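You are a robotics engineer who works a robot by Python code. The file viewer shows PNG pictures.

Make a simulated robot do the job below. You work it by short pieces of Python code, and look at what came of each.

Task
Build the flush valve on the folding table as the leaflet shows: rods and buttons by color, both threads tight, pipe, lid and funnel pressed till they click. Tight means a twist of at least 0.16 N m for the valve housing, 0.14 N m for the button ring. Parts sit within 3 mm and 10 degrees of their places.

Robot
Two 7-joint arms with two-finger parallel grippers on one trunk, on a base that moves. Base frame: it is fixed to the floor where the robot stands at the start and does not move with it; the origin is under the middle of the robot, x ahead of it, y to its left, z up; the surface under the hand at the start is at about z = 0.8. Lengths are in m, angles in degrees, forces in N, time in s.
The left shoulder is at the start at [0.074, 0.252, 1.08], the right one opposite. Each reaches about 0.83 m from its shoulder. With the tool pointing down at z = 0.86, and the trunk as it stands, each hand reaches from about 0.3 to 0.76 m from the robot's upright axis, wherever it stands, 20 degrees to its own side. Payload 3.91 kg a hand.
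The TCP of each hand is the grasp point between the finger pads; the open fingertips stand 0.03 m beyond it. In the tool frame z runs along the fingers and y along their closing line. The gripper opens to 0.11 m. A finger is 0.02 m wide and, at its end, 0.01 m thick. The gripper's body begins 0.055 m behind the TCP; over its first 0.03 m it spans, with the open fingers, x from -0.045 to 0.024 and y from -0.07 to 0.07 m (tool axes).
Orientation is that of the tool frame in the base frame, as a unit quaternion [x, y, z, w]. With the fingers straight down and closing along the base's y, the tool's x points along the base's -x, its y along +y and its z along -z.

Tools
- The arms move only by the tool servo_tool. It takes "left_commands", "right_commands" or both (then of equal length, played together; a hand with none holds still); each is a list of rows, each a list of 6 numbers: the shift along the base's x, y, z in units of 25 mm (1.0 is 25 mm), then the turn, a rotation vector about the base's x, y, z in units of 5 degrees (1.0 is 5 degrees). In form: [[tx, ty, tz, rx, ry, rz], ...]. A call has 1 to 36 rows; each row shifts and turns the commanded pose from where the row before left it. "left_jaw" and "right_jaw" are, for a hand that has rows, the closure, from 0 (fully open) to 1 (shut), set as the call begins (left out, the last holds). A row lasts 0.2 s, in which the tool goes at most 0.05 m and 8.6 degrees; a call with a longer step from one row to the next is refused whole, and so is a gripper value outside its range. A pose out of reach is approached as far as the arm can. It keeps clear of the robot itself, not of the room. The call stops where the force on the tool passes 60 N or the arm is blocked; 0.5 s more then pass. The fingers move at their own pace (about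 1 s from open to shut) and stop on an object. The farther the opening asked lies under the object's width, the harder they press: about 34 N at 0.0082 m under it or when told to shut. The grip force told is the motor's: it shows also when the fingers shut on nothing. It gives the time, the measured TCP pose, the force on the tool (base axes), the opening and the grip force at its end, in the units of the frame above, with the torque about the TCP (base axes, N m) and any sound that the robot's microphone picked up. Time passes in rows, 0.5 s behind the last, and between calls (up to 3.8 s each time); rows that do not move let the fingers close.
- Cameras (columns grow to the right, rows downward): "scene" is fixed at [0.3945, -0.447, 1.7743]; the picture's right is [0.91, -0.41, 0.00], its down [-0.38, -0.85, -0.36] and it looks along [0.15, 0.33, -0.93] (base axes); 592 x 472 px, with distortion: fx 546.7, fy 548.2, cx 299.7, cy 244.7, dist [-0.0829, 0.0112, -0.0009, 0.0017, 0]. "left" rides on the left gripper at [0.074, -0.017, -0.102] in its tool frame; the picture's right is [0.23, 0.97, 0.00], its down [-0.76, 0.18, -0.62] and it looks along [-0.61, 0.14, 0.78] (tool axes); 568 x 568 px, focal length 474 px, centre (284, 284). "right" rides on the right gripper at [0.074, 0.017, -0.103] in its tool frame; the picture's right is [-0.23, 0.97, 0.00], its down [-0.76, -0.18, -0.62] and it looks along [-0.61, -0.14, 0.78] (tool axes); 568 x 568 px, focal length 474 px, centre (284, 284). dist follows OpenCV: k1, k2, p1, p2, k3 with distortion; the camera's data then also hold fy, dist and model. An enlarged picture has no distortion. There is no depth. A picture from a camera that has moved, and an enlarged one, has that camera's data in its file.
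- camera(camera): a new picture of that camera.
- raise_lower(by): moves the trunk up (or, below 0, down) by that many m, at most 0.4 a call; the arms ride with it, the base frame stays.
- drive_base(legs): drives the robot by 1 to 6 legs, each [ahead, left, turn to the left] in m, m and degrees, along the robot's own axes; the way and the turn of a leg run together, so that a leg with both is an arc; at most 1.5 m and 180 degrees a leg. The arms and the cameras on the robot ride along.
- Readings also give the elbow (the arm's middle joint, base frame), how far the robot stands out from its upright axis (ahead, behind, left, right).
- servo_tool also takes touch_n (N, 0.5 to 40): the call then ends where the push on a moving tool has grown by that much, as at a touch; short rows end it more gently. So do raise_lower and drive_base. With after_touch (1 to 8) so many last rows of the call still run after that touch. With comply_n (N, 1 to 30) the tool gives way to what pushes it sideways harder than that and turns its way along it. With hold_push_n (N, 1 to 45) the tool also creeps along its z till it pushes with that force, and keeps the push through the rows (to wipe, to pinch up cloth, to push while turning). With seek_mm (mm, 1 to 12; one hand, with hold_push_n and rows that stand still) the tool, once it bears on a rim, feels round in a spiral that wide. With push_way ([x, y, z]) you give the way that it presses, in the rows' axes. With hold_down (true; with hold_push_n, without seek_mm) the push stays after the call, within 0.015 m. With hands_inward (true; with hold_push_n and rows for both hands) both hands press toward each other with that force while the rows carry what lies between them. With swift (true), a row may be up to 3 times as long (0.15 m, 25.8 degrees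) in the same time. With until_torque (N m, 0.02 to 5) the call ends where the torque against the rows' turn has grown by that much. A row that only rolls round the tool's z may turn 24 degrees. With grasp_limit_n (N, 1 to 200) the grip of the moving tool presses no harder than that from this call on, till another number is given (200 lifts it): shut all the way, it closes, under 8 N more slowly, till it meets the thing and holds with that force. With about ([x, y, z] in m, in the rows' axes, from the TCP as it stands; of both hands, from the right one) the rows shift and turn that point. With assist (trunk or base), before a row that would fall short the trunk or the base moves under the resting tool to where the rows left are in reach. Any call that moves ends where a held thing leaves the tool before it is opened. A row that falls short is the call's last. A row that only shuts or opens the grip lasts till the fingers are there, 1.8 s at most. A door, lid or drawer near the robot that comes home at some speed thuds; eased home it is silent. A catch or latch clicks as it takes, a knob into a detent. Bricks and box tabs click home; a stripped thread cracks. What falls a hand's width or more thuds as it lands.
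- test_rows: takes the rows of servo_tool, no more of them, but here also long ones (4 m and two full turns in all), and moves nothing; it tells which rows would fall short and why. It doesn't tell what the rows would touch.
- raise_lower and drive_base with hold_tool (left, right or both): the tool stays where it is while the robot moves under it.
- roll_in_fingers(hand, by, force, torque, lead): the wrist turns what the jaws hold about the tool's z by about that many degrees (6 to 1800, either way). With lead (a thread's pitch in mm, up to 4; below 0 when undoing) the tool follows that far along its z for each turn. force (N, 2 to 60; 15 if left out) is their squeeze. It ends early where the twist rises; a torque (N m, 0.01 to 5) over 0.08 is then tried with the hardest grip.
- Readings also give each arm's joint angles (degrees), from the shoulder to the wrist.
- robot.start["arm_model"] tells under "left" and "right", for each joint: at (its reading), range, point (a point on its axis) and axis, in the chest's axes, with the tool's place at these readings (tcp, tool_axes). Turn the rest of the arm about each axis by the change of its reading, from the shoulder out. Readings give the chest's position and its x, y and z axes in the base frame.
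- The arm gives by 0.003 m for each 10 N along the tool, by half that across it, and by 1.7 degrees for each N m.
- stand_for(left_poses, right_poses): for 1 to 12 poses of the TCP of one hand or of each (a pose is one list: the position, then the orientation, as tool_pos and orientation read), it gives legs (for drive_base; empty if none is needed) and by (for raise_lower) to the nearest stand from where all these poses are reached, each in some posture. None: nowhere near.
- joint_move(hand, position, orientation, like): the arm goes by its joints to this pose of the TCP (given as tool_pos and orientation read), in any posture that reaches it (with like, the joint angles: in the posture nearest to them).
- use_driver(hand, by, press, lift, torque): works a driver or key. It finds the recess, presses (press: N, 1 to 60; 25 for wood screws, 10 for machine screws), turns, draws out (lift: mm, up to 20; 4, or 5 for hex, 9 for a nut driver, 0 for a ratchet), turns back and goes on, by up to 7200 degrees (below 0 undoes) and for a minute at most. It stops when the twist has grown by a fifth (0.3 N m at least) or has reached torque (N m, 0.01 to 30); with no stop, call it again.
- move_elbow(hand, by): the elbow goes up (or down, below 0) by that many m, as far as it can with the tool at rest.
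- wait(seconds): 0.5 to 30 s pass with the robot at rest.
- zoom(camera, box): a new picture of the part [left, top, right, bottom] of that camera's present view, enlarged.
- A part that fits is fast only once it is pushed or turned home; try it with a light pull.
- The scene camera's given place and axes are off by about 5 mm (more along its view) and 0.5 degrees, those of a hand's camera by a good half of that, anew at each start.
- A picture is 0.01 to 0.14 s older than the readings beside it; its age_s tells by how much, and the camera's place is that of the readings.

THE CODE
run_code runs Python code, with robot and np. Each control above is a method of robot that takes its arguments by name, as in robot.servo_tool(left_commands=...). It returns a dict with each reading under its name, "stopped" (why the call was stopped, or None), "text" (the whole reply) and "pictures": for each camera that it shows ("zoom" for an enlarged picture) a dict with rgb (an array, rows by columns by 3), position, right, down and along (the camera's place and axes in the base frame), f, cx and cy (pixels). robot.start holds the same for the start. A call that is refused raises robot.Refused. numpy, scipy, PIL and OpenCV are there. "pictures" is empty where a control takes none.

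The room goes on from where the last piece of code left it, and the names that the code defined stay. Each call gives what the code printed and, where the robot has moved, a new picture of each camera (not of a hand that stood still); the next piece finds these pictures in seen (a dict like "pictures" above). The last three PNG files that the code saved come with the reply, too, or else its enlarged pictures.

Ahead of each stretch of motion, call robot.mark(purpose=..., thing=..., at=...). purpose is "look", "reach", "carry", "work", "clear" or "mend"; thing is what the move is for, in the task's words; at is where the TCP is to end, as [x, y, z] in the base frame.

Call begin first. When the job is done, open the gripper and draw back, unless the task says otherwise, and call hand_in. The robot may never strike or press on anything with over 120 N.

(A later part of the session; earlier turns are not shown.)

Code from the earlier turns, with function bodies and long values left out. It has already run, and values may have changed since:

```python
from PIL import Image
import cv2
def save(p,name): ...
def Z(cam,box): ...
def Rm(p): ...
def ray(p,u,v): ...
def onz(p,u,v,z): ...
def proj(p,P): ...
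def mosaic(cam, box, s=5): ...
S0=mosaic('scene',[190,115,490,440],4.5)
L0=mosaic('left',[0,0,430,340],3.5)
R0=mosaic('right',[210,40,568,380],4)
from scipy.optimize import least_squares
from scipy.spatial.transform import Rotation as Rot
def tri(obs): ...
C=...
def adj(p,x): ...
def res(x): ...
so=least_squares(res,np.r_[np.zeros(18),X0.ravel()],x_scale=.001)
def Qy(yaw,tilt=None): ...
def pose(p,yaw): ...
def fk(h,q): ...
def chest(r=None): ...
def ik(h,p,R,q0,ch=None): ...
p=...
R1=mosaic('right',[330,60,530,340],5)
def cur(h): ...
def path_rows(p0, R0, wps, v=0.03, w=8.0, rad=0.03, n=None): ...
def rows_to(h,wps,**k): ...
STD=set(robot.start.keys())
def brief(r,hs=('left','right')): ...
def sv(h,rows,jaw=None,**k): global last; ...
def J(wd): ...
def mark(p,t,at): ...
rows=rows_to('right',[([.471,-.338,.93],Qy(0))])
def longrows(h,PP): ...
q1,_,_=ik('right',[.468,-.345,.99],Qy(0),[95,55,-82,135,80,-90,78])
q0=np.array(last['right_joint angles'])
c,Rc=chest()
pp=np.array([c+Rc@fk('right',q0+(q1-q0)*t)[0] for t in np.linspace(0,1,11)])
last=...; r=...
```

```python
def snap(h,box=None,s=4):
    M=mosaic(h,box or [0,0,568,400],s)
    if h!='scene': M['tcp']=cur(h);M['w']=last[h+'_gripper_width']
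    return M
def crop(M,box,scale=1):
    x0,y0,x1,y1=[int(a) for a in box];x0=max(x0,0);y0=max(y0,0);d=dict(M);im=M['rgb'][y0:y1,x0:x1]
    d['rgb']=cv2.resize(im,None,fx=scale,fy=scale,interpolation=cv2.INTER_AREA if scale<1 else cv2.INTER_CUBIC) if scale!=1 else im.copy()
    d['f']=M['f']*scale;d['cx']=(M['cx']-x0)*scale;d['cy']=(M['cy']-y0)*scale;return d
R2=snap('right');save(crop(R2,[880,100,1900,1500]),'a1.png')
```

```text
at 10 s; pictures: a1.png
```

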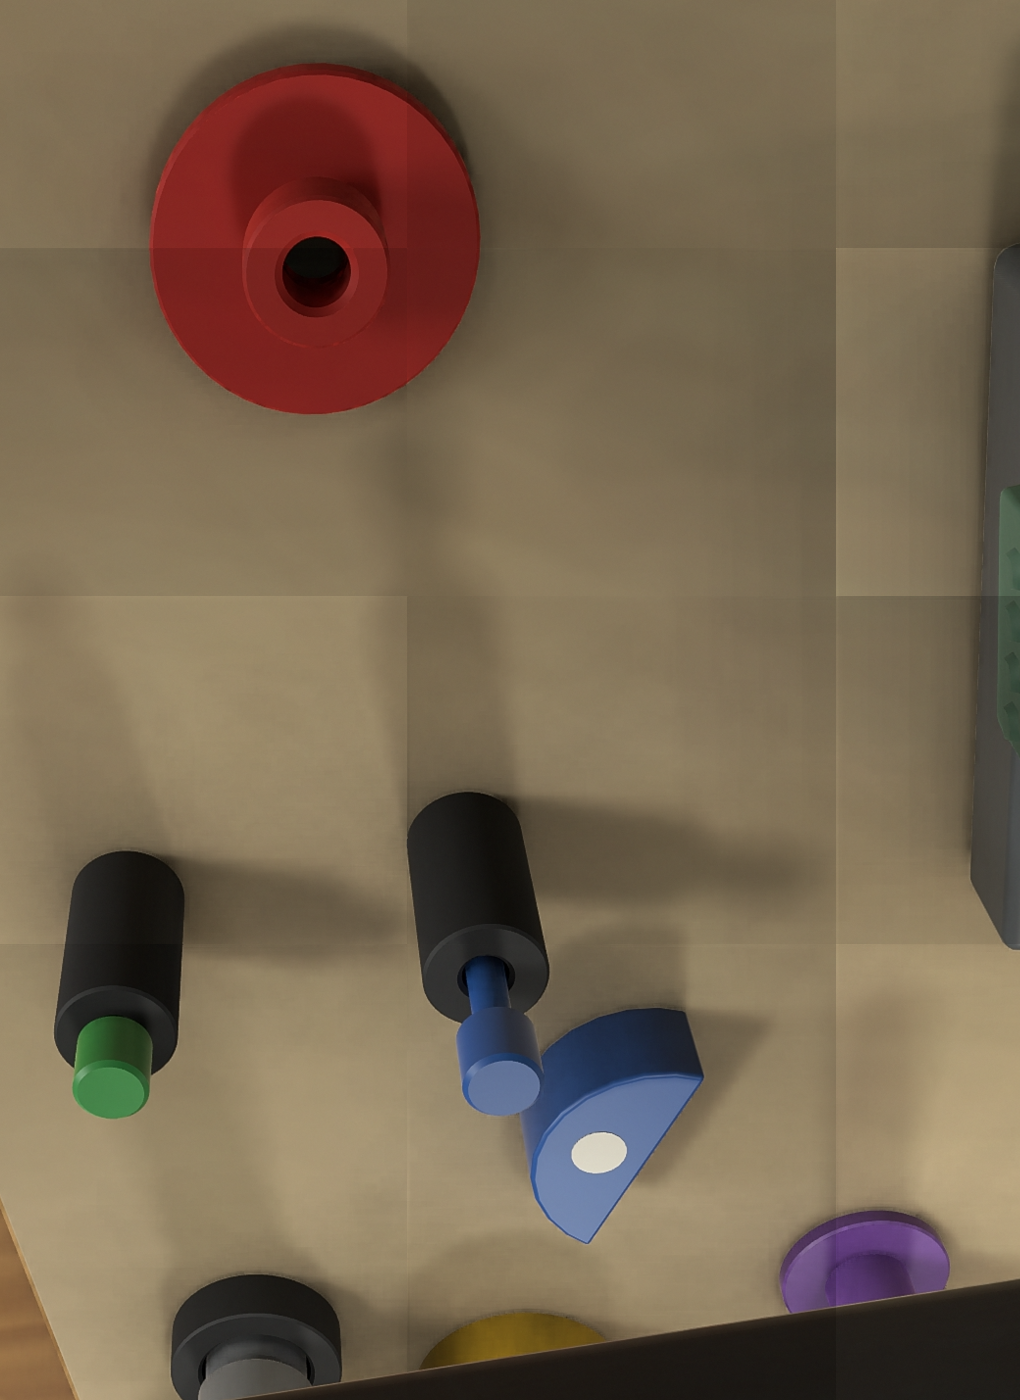

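```python
def samp(im,uv): 
    sh=uv.shape[:-1];uv=(uv.reshape(-1,uv.shape[-2],2)-.5).astype(np.float32)
    return cv2.remap(im,uv[...,0],uv[...,1],cv2.INTER_LINEAR,borderMode=cv2.BORDER_REPLICATE).reshape(*sh,-1)
def circ(X,r,th): return np.array(X)+np.c_[np.cos(th),np.sin(th),0*th]*np.reshape(r,(-1,1))
def fitc(M,X,r,sr=5,rr=2,arc=None,ref=2.0):
    # horizontal circle near X with radius r; sr, rr: search in px; arc in degrees about the direction toward the camera
    X=np.array(X,float);o=np.array(M['position']);px=((X-o)@M['along'])/M['f']
    a0=np.arctan2(*(o-X)[[1,0]])
    arcs=[(0,357)] if arc is None else (arc if isinstance(arc,list) else [arc])
    th=a0+np.radians(np.concatenate([np.arange(a,b+.1,3) for a,b in arcs]))
    uv=proj(M,circ(X,r+(sr+rr+8)*px,np.linspace(0,6.28,30)));Mc=crop(M,[*(uv.min(0)-sr-3),*(uv.max(0)+sr+3)])
    im=cv2.GaussianBlur(np.sqrt(Mc['rgb'].astype(np.float32)+4),(0,0),1.0)
    def g(X,rs):
        U=np.array([proj(Mc,circ(X,a,th)) for a in rs]);I=samp(im,U);return np.linalg.norm(I[2:]-I[:-2],axis=-1)
    best=(-1,);rs=r+np.arange(-rr-1,rr+1.01,1)*px;stp=1 if sr<=8 else 2
    for dx in np.arange(-sr,sr+.1,stp):
        for dy in np.arange(-sr,sr+.1,stp):
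            Y=X+[dx*px,dy*px,0];s=np.sqrt(g(Y,rs)).mean(1);i=s.argmax()
            if s[i]>best[0]:best=(s[i],Y,rs[i+1])
    _,X,r=best
    for it in range(2):
        ds=np.arange(-ref-.25,ref+.26,.25);G=g(X,r+ds*px);G=cv2.GaussianBlur(G,(1,7),1.5);i=G.argmax(0);ok=(i>0)&(i<len(G)-1);ok&=G.max(0)>.25*np.median(G.max(0))
        P=circ(X,r+ds[i+1]*px,th)[ok]
        s=least_squares(lambda a:(np.hypot(P[:,0]-a[0],P[:,1]-a[1])-a[2])/px,[X[0],X[1],r],loss='cauchy',f_scale=.4,x_scale=px)
        X=np.r_[s.x[:2],X[2]];r=s.x[2]
    inl=np.abs(s.fun)<.8
    return dict(X=X,r=r,pts=proj(M,P[inl]),frac=inl.sum()/len(th),M=M)
def draw(M,cs,col=(0,255,255),im=None):
    im=M['rgb'].copy() if im is None else im
    for X,r in cs:
        for u in proj(M,circ(X,r,np.linspace(0,2*np.pi,48,endpoint=False))): cv2.circle(im,tuple(int(a) for a in np.round((u-.5)*16)),14,col,-1,cv2.LINE_AA,4)
    return im
def sheet(fs,name='a1.png',n=250,cols=6):
    T=[]
    for k,f in fs.items():
        uv=proj(f['M'],circ(f['X'],f['r'],np.linspace(0,6.28,30)));c=uv.mean(0);h=np.ptp(uv,axis=0).max()*.68
        Mc=crop(f['M'],[*(c-h),*(c+h)],n/(2*h));im=draw(Mc,[(f['X'],f['r'])]);t=np.zeros((n,n,3),np.uint8);im=im[:n,:n];t[:im.shape[0],:im.shape[1]]=im
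        cv2.putText(t,'%s %.1f %.2f'%(' '.join(k) if isinstance(k,tuple) else k,f['r']*1000,f['frac']),(2,12),0,.45,(255,255,0),1,cv2.LINE_AA);T.append(t)
    cols=min(cols,len(T))
    while len(T)%cols:T.append(T[0]*0)
    Image.fromarray(np.vstack([np.hstack(T[i:i+cols]) for i in range(0,len(T),cols)])).save(name)
VW=dict(S0=S0,L0=L0,R0=R0,R1=R1,R2=R2);OB={};CI={}
def seed(c,z,r,**vs):
    for v,uv in vs.items():
        f=fitc(VW[v],onz(VW[v],*uv,z),r,sr=2,rr=2);OB[v,c]=f;CI[c]=np.r_[f['X'],f['r']]
seed('gdot',.83,.003,S0=(357,877.5),R0=(1123,209))
seed('bdot',.83,.005,S0=(933.5,933.5),R0=(682,1006.5),R2=(1479,1253))
seed('redd',.818,.023,S0=(573,1157),R0=(523,460),R2=(1195,345))
seed('redh',.828,.0056,S0=(574,1153),R0=(526,478),R2=(1196,373))
seed('brod',.88,.0055,S0=(827.5,1004),R0=(631,953),R1=(784,305),R2=(1382,1188))
seed('grod',.867,.006,S0=(893.5,1163.5),R0=(387,958.5),R1=(376,349),R2=(991,1190))
seed('yel',.839,.0222,S0=(1153,901.5),R0=(633,1232),R1=(641,915))
seed('pipe',.955,.0085,S0=(1239,993),R1=(510,1220))
seed('sock',.858,.0168,S0=(615,751),L0=(123,419))
seed('seat',.855,.0183,S0=(546,599),L0=(417,487))
seed('lidb',.838,.0078,S0=(506,366),L0=(821.5,654))
seed('lidg',.838,.0035,S0=(509,312.5),L0=(891,705.5))
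seed('fun',.838,.019,S0=(168.5,263.5),L0=(1311,341))
sheet(OB)
```

```text
at 10 s; pictures: a1.png
```

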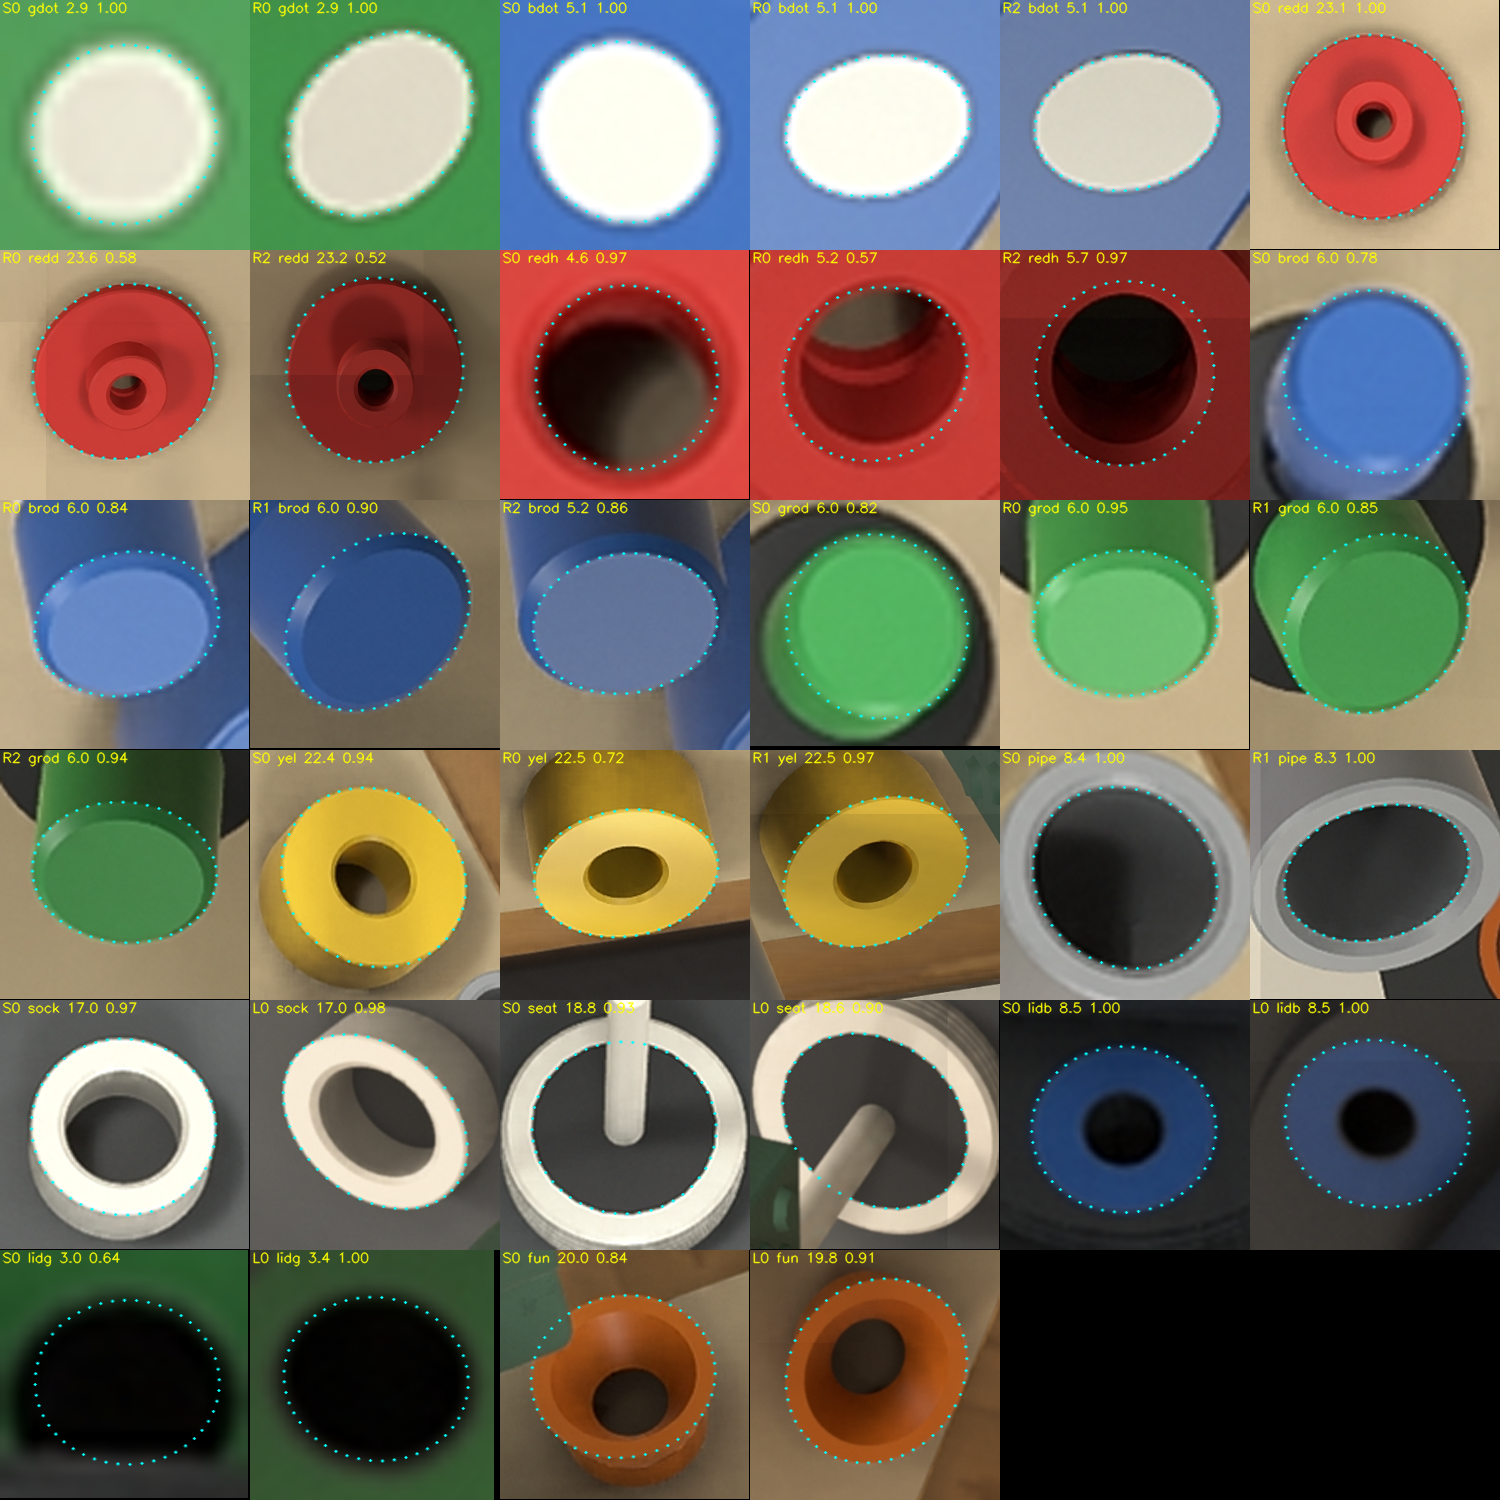

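```python
for k in [('S0','redh'),('R0','redh'),('R2','redh'),('S0','lidg'),('L0','lidg')]: OB.pop(k)
CI.pop('redh');CI.pop('lidg')
for v in ['R0','R2']: OB[v,'redd']=fitc(VW[v],OB[v,'redd']['X'],.023,4,3,arc=(80,280))
OB['R2','brod']=fitc(R2,OB['R2','brod']['X']-[.0007,0,0],.006,2,0)
CAL={'scene':np.zeros(6),'left':np.zeros(6),'right':np.zeros(6)};VN={}
PT={k:{c+'0':uv for c,uv in C[k].items()} for k in ['m1','m2','m3','m4']};PT['m3']['R1']=(172,1050)
PX={k:so.x[18:].reshape(-1,3)[i] for i,k in enumerate(PT)}
CONS=[lambda c,p:[(c['gdot'][2]-c['bdot'][2])/1e-4]+[(p[k][2]-p['m1'][2])/5e-4 for k in ['m2','m3','m4']]]
def A(v):
    M=VW[v] if isinstance(v,str) else v
    return adj(M,CAL[M['cam']]+(VN.get(v,np.zeros(6)) if isinstance(v,str) else 0))
def onzs(p,uv,z):
    d=np.c_[(uv[:,0]-p['cx'])/p['f'],(uv[:,1]-p['cy'])/p['f'],np.ones(len(uv))]@Rm(p);o=np.array(p['position']);t=(z-o[2])/d[:,2];return o+d*t[:,None],t
XTRA=[]
def BA(show=True):
    cn=[c for c in CI if any(k[1]==c for k in OB)];pn=list(PT);vn=[v for v in VW if VW[v]['cam']!='scene' and any(k[0]==v for k in OB)]
    sub={k:f['pts'][np.linspace(0,len(f['pts'])-1,24).astype(int)] for k,f in OB.items()}
    x0=np.r_[np.concatenate([CAL[c] for c in CAL]),np.concatenate([VN.get(v,np.zeros(6)) for v in vn]),np.concatenate([CI[c] for c in cn]),np.concatenate([PX[k] for k in pn])]
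    def un(x):
        cal=dict(zip(CAL,x[:18].reshape(3,6)));i=18;n=dict(zip(vn,x[i:i+6*len(vn)].reshape(-1,6)));i+=6*len(vn)
        c=dict(zip(cn,x[i:i+4*len(cn)].reshape(-1,4)));i+=4*len(cn);return cal,n,c,dict(zip(pn,x[i:].reshape(-1,3)))
    def f(x,rep=False):
        cal,n,c,p=un(x);cs={v:adj(M,cal[M['cam']]+n.get(v,0)) for v,M in VW.items()};r=[]
        for (v,k),uv in sub.items():
            P,t=onzs(cs[v],uv,c[k][2]);e=(np.hypot(*(P[:,:2]-c[k][:2]).T)-c[k][3])
            r.append(e/np.hypot(t/cs[v]['f']*.7,.00015))
            if rep and np.sqrt((e**2).mean())>.00022:print('bad',v,k,round(np.sqrt((e**2).mean())*1000,2))
        for k in pn:
            for v,uv in PT[k].items(): r.append((proj(cs[v],p[k])[0]-uv)/2.5)
        for k,s in zip(CAL,[1,.55,.55]): r.append(cal[k]/(np.r_[.004,.004,.007,[np.radians(.4)]*3]*s))
        for v in vn:r.append(n[v]/np.r_[[.0003]*3,[.0007]*3])
        for g in CONS:r.append(np.array(g({**CI,**c},p)))
        for g in XTRA:r.append(np.array(g(cal)))
        return np.concatenate(r)
    s=least_squares(f,x0,x_scale=.001,loss='soft_l1',f_scale=2,max_nfev=25);f(s.x,True)
    cal,n,c,p=un(s.x);CAL.update(cal);VN.update(n);CI.update(c);PX.update(p)
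    sd=un(np.sqrt(np.diag(np.linalg.pinv(s.jac.T@s.jac))))
    print('cost',round(s.cost,1))
    for k in CAL:print(k,(CAL[k]*1000).round(1),'+-',(sd[0][k]*1000).round(1))
    for k in cn:
        if show is True or k in show:print(k,(CI[k]*1000).round(1),'+-',(sd[2][k]*1000).round(1))
BA();print(PX);print({k:(v*1000).round(2) for k,v in VN.items()})
save(crop(R2,[0,500,2272,1600],.7),'a1.png')
```

```text
cost 27.6
scene [ 3.  -1.3 -4.7  9.   3.5  1.1] +- [2.3 2.2 2.6 2.  1.9 2. ]
left [ 1.   0.2 -0.3  0.2 -1.6  0.7] +- [1.8 1.7 2.6 2.8 2.8 2.1]
right [-1.  -0.9  0.8 -2.1 -0.1  1.9] +- [1.7 1.8 2.5 1.5 1.8 1.8]
gdot [ 438.6 -207.4  829.9    2.9] +- [2.  1.8 2.6 0. ]
bdot [ 636.2 -320.3  829.9    5.1] +- [2.2 1.8 2.6 0. ]
redd [ 472.6 -339.   814.    23.2] +- [2.1 1.8 2.6 0.1]
brod [ 576.6 -334.1  876.2    6. ] +- [2.1 1.8 2.5 0. ]
grod [ 574.8 -394.3  863.2    6. ] +- [2.1 1.8 2.5 0. ]
yel [ 719.1 -344.9  834.9   22.5] +- [2.3 1.9 2.6 0.1]
pipe [ 690.3 -397.6  949.1    8.5] +- [2.2 1.8 2.5 0. ]
sock [ 549.7 -208.3  854.3   17.1] +- [2.2 1.8 3.  0.1]
seat [ 551.7 -138.1  851.8   18.8] +- [2.2 1.8 3.  0.1]
lidb [582.5 -29.4 834.9   8.6] +- [2.2 2.  3.1 0.1]
fun [469.6  76.4 833.   20.1] +- [2.2 2.2 3.3 0.1]
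{'m1': array([0.4104, 0.1054, 0.808 ]), 'm2': array([0.7684, 0.0957, 0.808 ]), 'm3': array([ 0.7523, -0.4425,  0.808 ]), 'm4': array([ 0.3951, -0.4324,  0.808 ])}
{'L0': array([ 0.02,  0.  , -0.  ,  0.01, -0.05,  0.02]), 'R0': array([0.08, 0.06, 0.21, 0.06, 0.34, 0.3 ]), 'R1': array([-0.09, -0.04, -0.23, -0.05, -0.03, -0.23]), 'R2': array([-0.01, -0.04,  0.03, -0.08, -0.31, -0.01])}
at 10 s; pictures: a1.png
```

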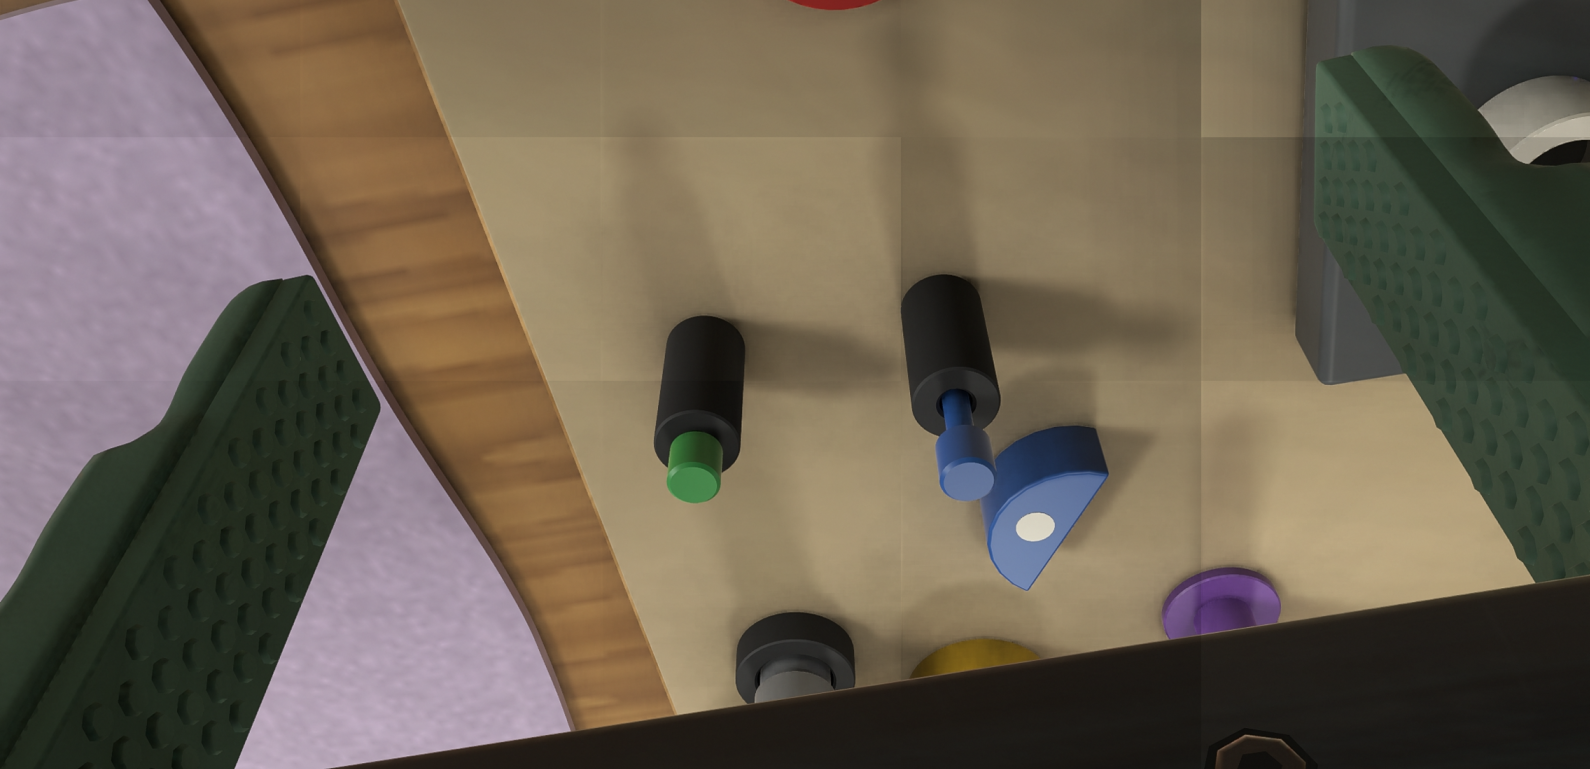

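```python
def intool(M):
    p,R=M['tcp'];d=dict(M);Ri=R.inv();d['position']=Ri.apply(np.array(M['position'])-p)
    for k in ['right','down','along']:d[k]=Ri.apply(M[k])
    return d
def onplane(p,uv,ax,val):
    d=ray(p,*uv);o=np.array(p['position']);return o+d*(val-o[ax])/d[ax]
FR=intool(crop(R2,[0,500,2272,1600],.7))
FRp=[((1319,62),1,1),((1315,226),-1,1),((312,274),1,-1),((381,408),-1,-1)]
for uv,sx,sy in FRp: print(onplane(FR,uv,1,sy*.055),onplane(adj(FR,CAL['right']),uv,1,sy*.055))
L1=snap('left');VW['L1']=L1
FL=intool(crop(L1,[0,500,2272,1600],.7));save(FL,'a1.png')
a=crop(R2,[330,850,630,1150],2.5);b=crop(R2,[1780,550,2080,850],2.5);Image.fromarray((np.hstack([a['rgb'],b['rgb']])**.6*9).astype(np.uint8)).save('a2.png')
```

```text
[0.0111 0.055  0.0253] [0.0104 0.055  0.0295]
[-0.0082  0.055   0.0258] [-0.0092  0.055   0.0299]
[ 0.01   -0.055   0.0272] [ 0.0114 -0.055   0.0269]
[-0.0091 -0.055   0.0268] [-0.0075 -0.055   0.0265]
at 10 s; pictures: a1.png, a2.png
```

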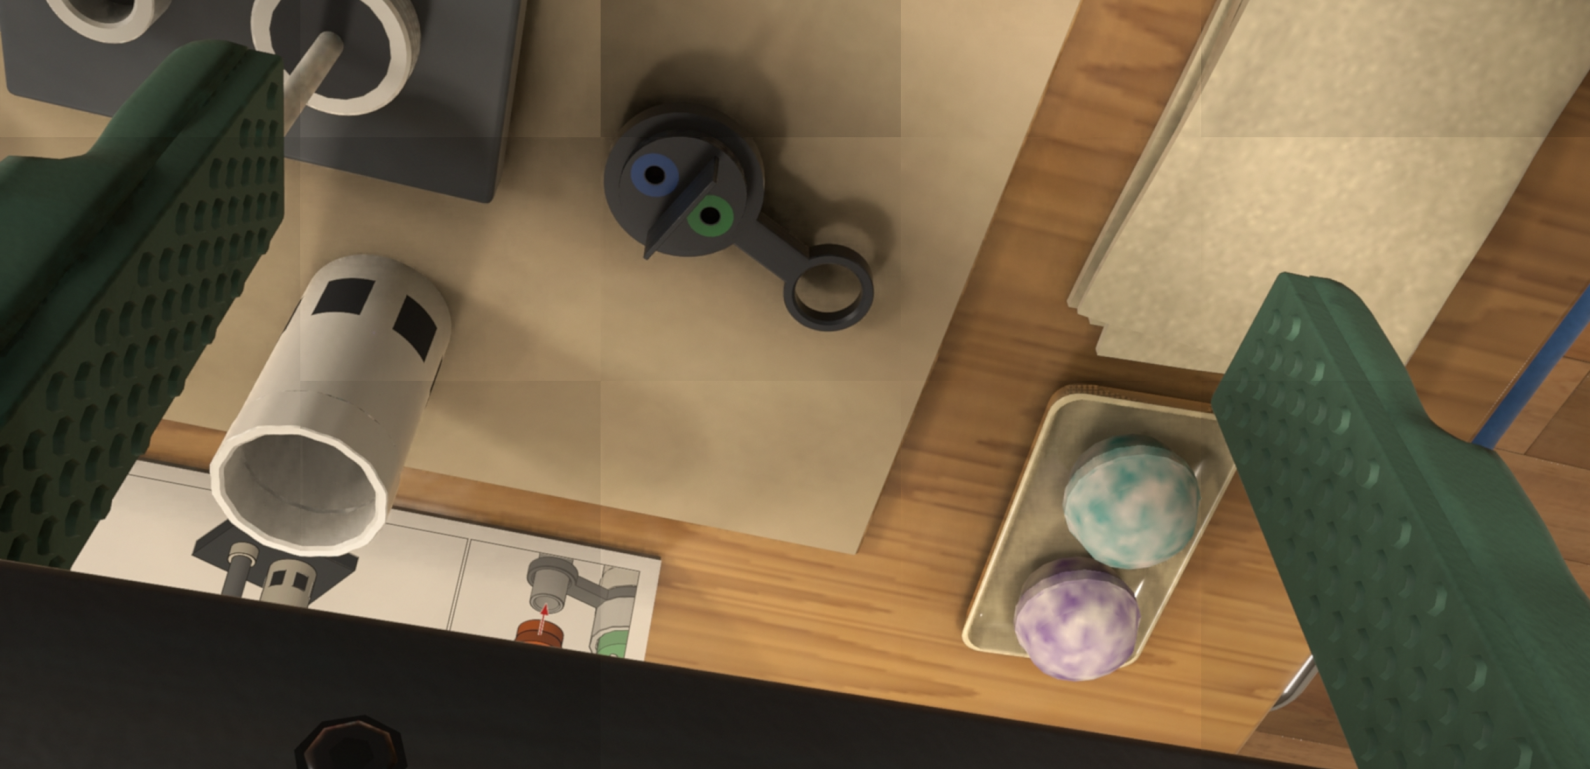

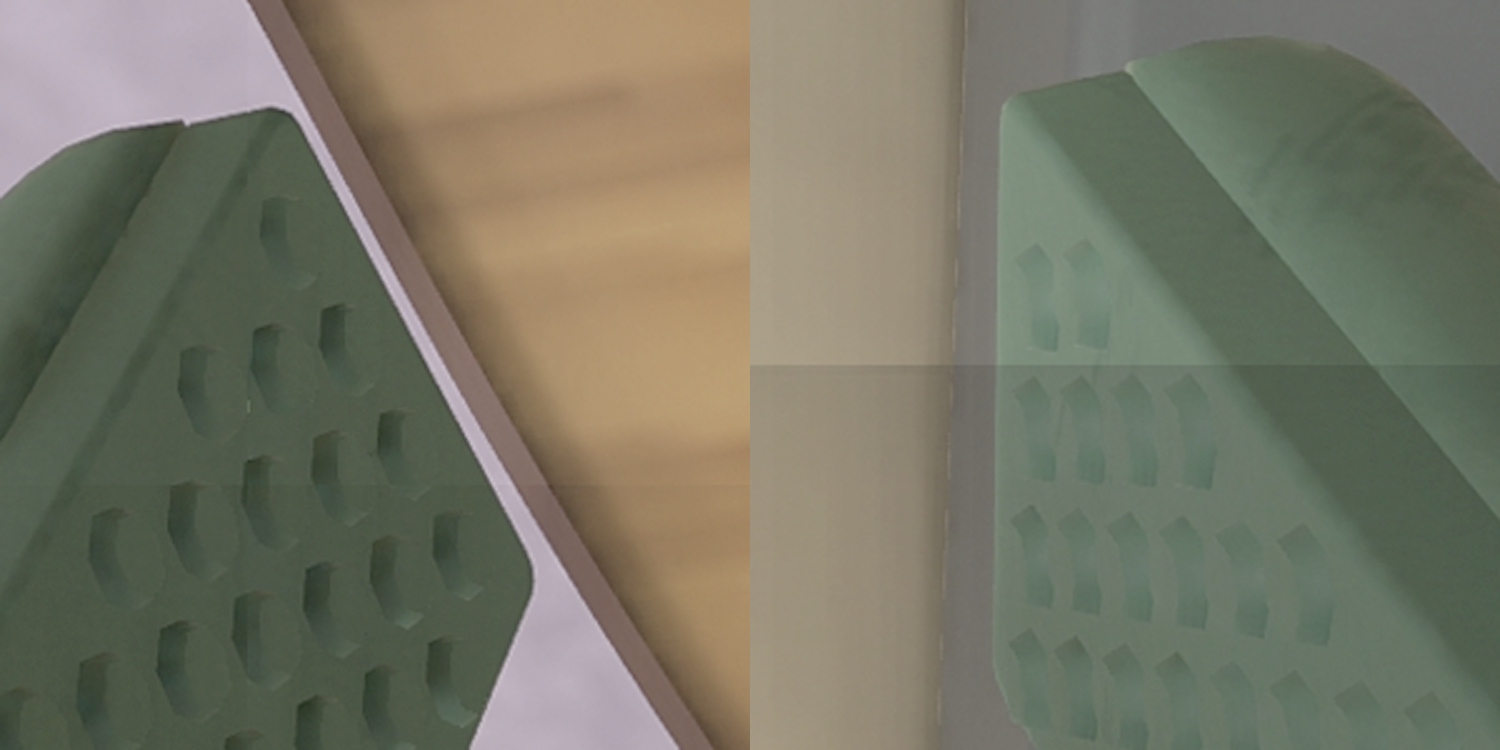

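```python
FLp=[((281,56),1,-1),((284,220),-1,-1),((1281,272),1,1),((1212,405),-1,1)]
def fing(cal):
    r=[]
    for F,pp,h in ((FR,FRp,'right'),(FL,FLp,'left')):
        q=adj(F,cal[h])
        for uv,sx,sy in pp:r+=list((proj(q,[sx*.0097,sy*.0552,.0297])[0]-uv)/3)
    return r
XTRA[:]=[fing]
def obs(v,*cs,**k):
    for c in cs:
        M=A(v);f=fitc(M,CI[c][:3],CI[c][3],**k);OB[v,c]=f;print(v,c,(f['X']*1000).round(1),round(f['r']*1000,2),'d',((f['X']-CI[c][:3])*1000).round(1)[:2],round(f['frac'],2))
obs('L1','sock','seat','lidb','fun')
BA();print(PX);print(np.round(fing(CAL),1))
for v in ['R0','R2']:
  print(v,[(z,(onz(A(v),*{'R0':(526,478),'R2':(1196,373)}[v],z)*1000).round(1)) for z in (.82,.822,.824,.826)])
```

```text
L1 sock [ 548.2 -208.5  854.3] 16.83 d [-1.5 -0.2] 0.55
L1 seat [ 549.9 -138.1  851.8] 18.79 d [-1.8 -0.1] 0.87
L1 lidb [580.9 -29.5 834.9] 8.56 d [-1.6 -0.1] 1.0
L1 fun [468.2  76.4 833. ] 20.08 d [-1.4 -0. ] 0.92
cost 53.4
scene [ 3.9 -1.9 -1.6  9.7  3.4  0.5] +- [1.7 1.6 1.1 1.8 1.8 1.3]
left [ 1.1 -1.6  3.2  3.8 -0.2  1.3] +- [0.4 0.4 0.4 2.1 2.3 1.5]
right [ 0.  -0.9  2.7 -2.3  0.8  1.9] +- [0.3 0.3 0.4 1.4 1.5 1.3]
gdot [ 439.7 -207.3  828.8    2.9] +- [0.4 0.4 0.9 0. ]
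bdot [ 637.  -320.1  828.8    5.1] +- [0.7 0.4 0.9 0. ]
redd [ 473.7 -338.7  813.    23.1] +- [0.5 0.4 0.9 0.1]
brod [ 577.5 -333.9  875.1    6. ] +- [0.6 0.4 0.8 0. ]
grod [ 575.7 -393.9  862.1    6. ] +- [0.6 0.4 0.8 0. ]
yel [ 719.7 -344.7  833.8   22.5] +- [0.8 0.5 1.  0.1]
pipe [ 690.9 -397.2  947.9    8.4] +- [0.8 0.4 0.8 0. ]
sock [ 550.9 -208.   852.2   17. ] +- [0.6 0.5 1.2 0. ]
seat [ 552.9 -137.8  849.6   18.8] +- [0.6 0.6 1.1 0. ]
lidb [583.7 -29.4 833.    8.6] +- [0.7 0.8 1.3 0. ]
fun [470.9  76.  831.7  20. ] +- [0.7 1.  1.6 0.1]
{'m1': array([0.4119, 0.1047, 0.807 ]), 'm2': array([0.769 , 0.0951, 0.807 ]), 'm3': array([ 0.7528, -0.4422,  0.807 ]), 'm4': array([ 0.3963, -0.4319,  0.807 ])}
[ 0.1  0.2  0.5  0.7 -0.4 -0.5  0.2 -0.4  0.4  0.2 -0.2  0.2  0.1 -0.4 -0.8 -0.5]
R0 [(0.82, array([ 474.7, -338.9,  820. ])), (0.822, array([ 473.8, -338.9,  822. ])), (0.824, array([ 472.9, -339. ,  824. ])), (0.826, array([ 472., -339.,  826.]))]
R2 [(0.82, array([ 474.6, -338.9,  820. ])), (0.822, array([ 474. , -338.8,  822. ])), (0.824, array([ 473.4, -338.7,  824. ])), (0.826, array([ 472.8, -338.7,  826. ]))]
at 10 s; pictures: none, as the robot has not moved
```

```python
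tg=[.4737,-.3387,.8455];mark('reach','red seal',tg)
sv('right',rows_to('right',[([tg[0],tg[1],.89],Qy(0)),(tg,None)],v=.025),jaw=J(.04))
R3=snap('right');VW['R3']=R3;save(crop(R3,[500,300,1800,1500]),'a1.png')
```

```text
right [0.4726, -0.3408, 0.8472] yaw,rx,ry [ 0.12 -0.34 -0.23] F [-0.5, -0.2, 1.3] T [-0.02, -0.01, 0.0] w 0.0396 g 0.1 q [82.5, 57.4, -87.4, 130.2, 63.5, -83.6, 73.9]
  t 12.0 stopped None ["right joints allow a turn about the tool's z of: [100.0, -250.0]"]
at 12 s; pictures: scene, right, a1.png
```

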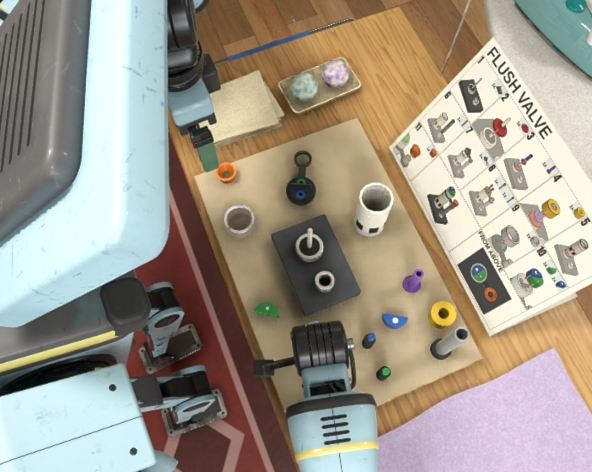

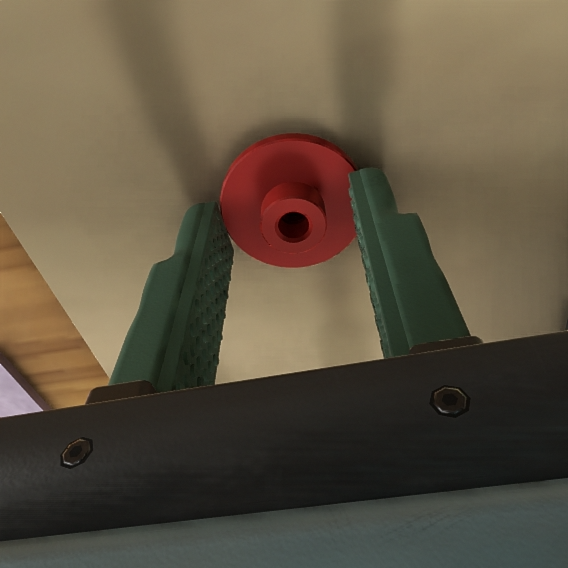

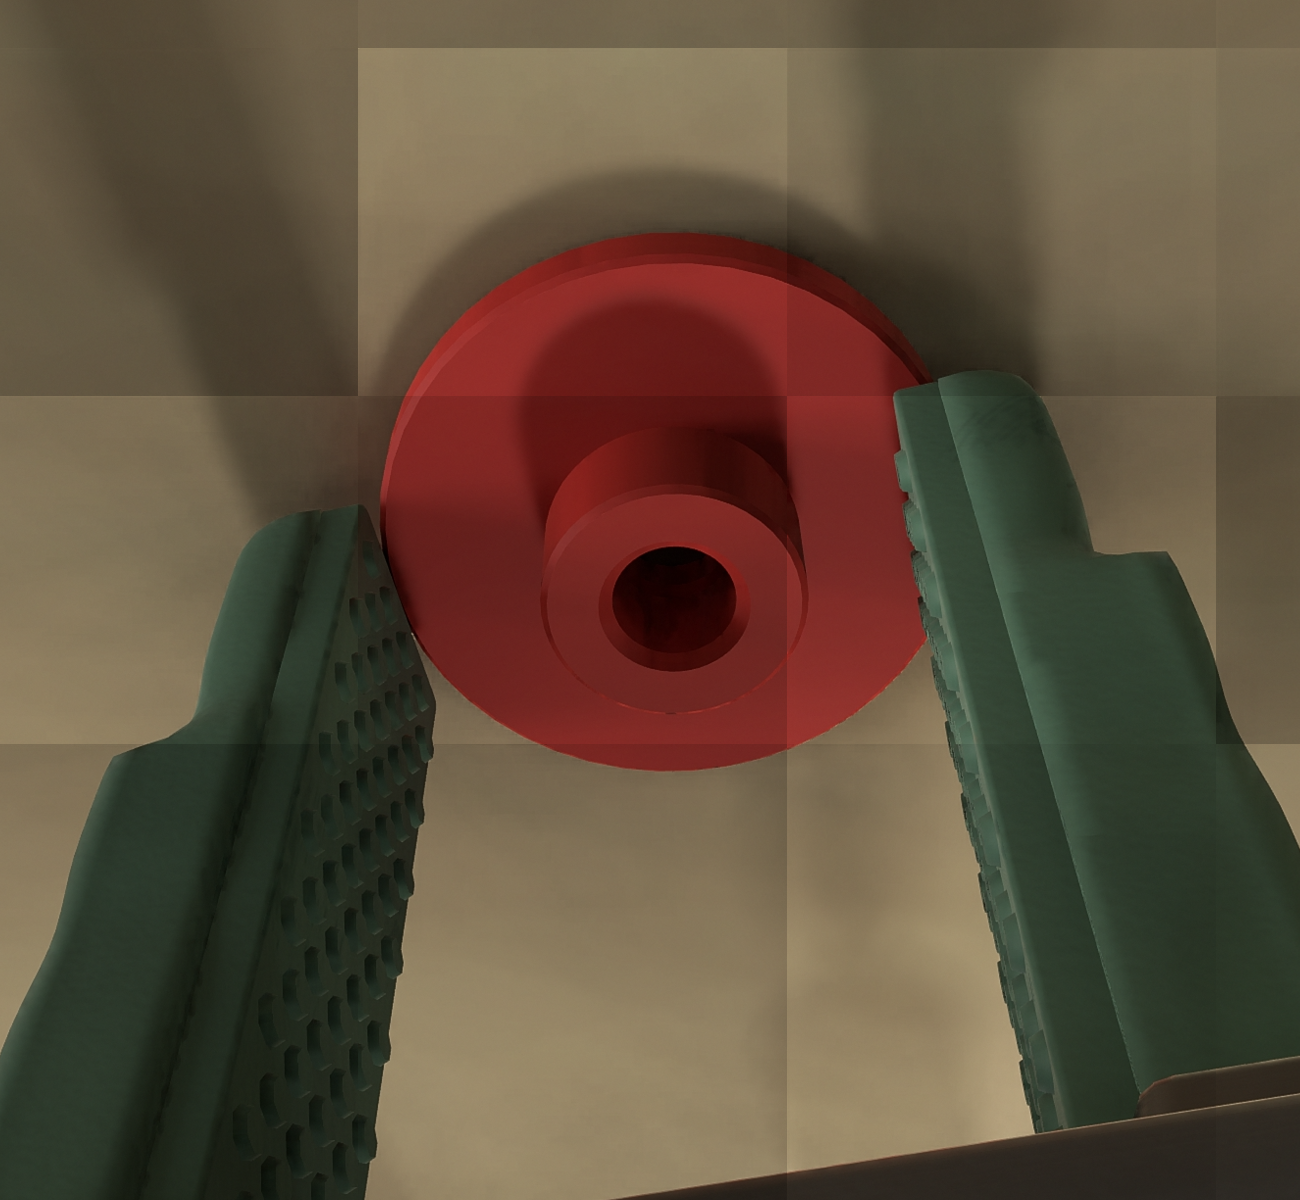

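```python
r=robot.camera(camera='right');print(r['text'],r.keys());p=r['pictures']['right'];print(p['position'],p['along'],R3['position'],R3['along'],seen['right']['position'],last['pictures']['right']['position'])
for M in (R2,R3):
    T=intool(M);print(T['position'],Rm(T).ravel())
R3=snap('right');VW['R3']=R3
obs('R3','redd',sr=16,rr=8,arc=(125,235))
f=OB['R3','redd'];sheet({'a':f},n=600)
```

```text
taken dict_keys(['stopped', 'text', 'taken', 'pictures'])
Traceback (most recent call last):
  File "code20", line 1, in <module>
    r=robot.camera(camera='right');print(r['text'],r.keys());p=r['pictures']['right'];print(p['position'],p['along'],R3['position'],R3['along'],seen['right']['position'],last['pictures']['right']['position'])
                                                                                                                                                                          ~~~~~~~~~~~~~~~~^^^^^^^^^
KeyError: 'right'
at 12 s; pictures: none, as the robot has not moved
```

```python
print(p['position'],p['along'],R3['position'],R3['along'],seen['right']['position'])
R3b=snap('right');VW['R3']=R3b
for M in (R2,R3,R3b,L1):
    T=intool(M);print(T['position'],Rm(T).ravel())
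obs('R3','redd',sr=16,rr=8,arc=(125,235))
f=OB['R3','redd'];sheet({'a':f},n=600)
```

```text
[ 0.3984 -0.3235  0.9494] [ 0.6106 -0.1419 -0.7791] [ 0.3984 -0.3235  0.9494] [ 0.6106 -0.1419 -0.7791] [ 0.3984 -0.3235  0.9494]
[ 0.0743  0.016  -0.1021] [-0.2247  0.9745  0.0004 -0.7612 -0.1753 -0.6244 -0.6083 -0.1405  0.7812]
[ 0.0738  0.0168 -0.1026] [-0.2268  0.9739 -0.0036 -0.7615 -0.1796 -0.6228 -0.6072 -0.1384  0.7824]
[ 0.0738  0.0168 -0.1026] [-0.2268  0.9739 -0.0036 -0.7615 -0.1796 -0.6228 -0.6072 -0.1384  0.7824]
[ 0.0746 -0.0178 -0.1038] [ 0.2276  0.9737  0.0004 -0.761   0.1782 -0.6238 -0.6076  0.1417  0.7815]
R3 redd [ 474.4 -338.4  813. ] 23.33 d [0.7 0.3] 0.95
at 12 s; pictures: a1.png
```

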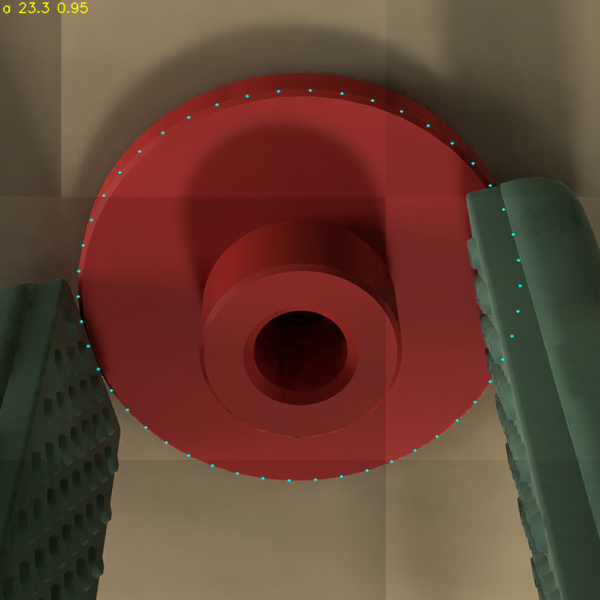

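```python
for i in range(2):
    r=robot.wait(seconds=.5);last={**last,**r};brief(r);print(r['chest position'],r['robot x, y, heading'])
    for h in ('left','right'):
        p=robot.camera(camera=h)['pictures'][h];p['tcp']=cur(h);T=intool(p);print(h,p['position'],p['along'],T['position'],T['along'])
print(L0['position'],L0['along'],L1['position'],L1['along'])
VW['L2']=snap('left',[0,0,430,340]);obs('L2','seat','lidb','fun',sr=8)
print({k:(v*1000).round(2) for k,v in VN.items()})
```

```text
left [0.4306, -0.0144, 1.1595] yaw,rx,ry [0. 0. 0.] F [-0.2, 0.2, 0.3] T [-0.01, -0.01, -0.01] w 0.1102 g 0.0 q [125.3, 28.6, -69.3, 127.5, -63.3, 103.3, -75.6]
right [0.4726, -0.3409, 0.8472] yaw,rx,ry [ 0.12 -0.23 -0.23] F [0.6, -0.1, 1.5] T [0.03, 0.06, -0.02] w 0.0396 g 0.0 q [82.5, 57.4, -87.4, 130.2, 63.4, -83.5, 73.9]
  t 12.5 stopped None ['left_mean force: [0.08, 0.1, 0.28]', 'right_mean force: [-0.44, -0.32, 1.11]']
[0.1656, -0.1087, 1.1911] [0.1353, -0.1095, -0.0]
left [ 0.3561 -0.0323  1.2633] [ 0.6074  0.1417 -0.7816] [ 0.0745 -0.0179 -0.1038] [-0.6074  0.1417  0.7816]
right [ 0.3984 -0.3236  0.9494] [ 0.6109 -0.1414 -0.779 ] [ 0.0738  0.017  -0.1026] [-0.6075 -0.1395  0.782 ]
left [0.4306, -0.0144, 1.1595] yaw,rx,ry [0. 0. 0.] F [0.7, 0.5, 1.2] T [0.01, -0.02, 0.0] w 0.1102 g 0.1 q [125.3, 28.6, -69.3, 127.5, -63.3, 103.3, -75.6]
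right [0.4726, -0.3409, 0.8473] yaw,rx,ry [ 0.12 -0.23 -0.23] F [-0.9, 0.2, 0.9] T [0.01, 0.0, -0.01] w 0.0396 g 0.1 q [82.5, 57.4, -87.4, 130.2, 63.4, -83.5, 73.9]
  t 13.0 stopped None ['left_mean force: [-0.08, -0.15, -0.2]', 'right_mean force: [-0.17, -0.64, 1.14]']
[0.1656, -0.1087, 1.1911] [0.1353, -0.1095, -0.0]
left [ 0.3561 -0.0322  1.2634] [ 0.6075  0.1417 -0.7816] [ 0.0745 -0.0178 -0.1039] [-0.6075  0.1417  0.7816]
right [ 0.3983 -0.3236  0.9494] [ 0.611  -0.1416 -0.7789] [ 0.0739  0.017  -0.1025] [-0.6076 -0.1397  0.7819]
[ 0.3588 -0.0328  1.2633] [ 0.6068  0.1415 -0.7822] [ 0.356  -0.0323  1.2634] [ 0.6076  0.1417 -0.7815]
L2 seat [ 552.  -137.9  849.6] 18.78 d [-0.9 -0.1] 0.88
L2 lidb [582.9 -29.5 833. ] 8.55 d [-0.8 -0.1] 1.0
L2 fun [470.2  75.9 831.7] 20.0 d [-0.7 -0.1] 0.92
{'L0': array([ 0.12, -0.13, -0.36, -0.76, -0.07, -0.33]), 'R0': array([0.11, 0.08, 0.4 , 0.13, 0.34, 0.32]), 'R1': array([-0.05, -0.12, -0.25, -0.19, -0.1 , -0.13]), 'R2': array([-0.17, -0.01, -0.02, -0.02, -0.12,  0.02]), 'L1': array([-0.01,  0.2 ,  0.28,  1.08, -0.02,  0.29])}
at 13 s; pictures: scene, 276_zoom.png, 277_zoom.png, 278_zoom.png
```

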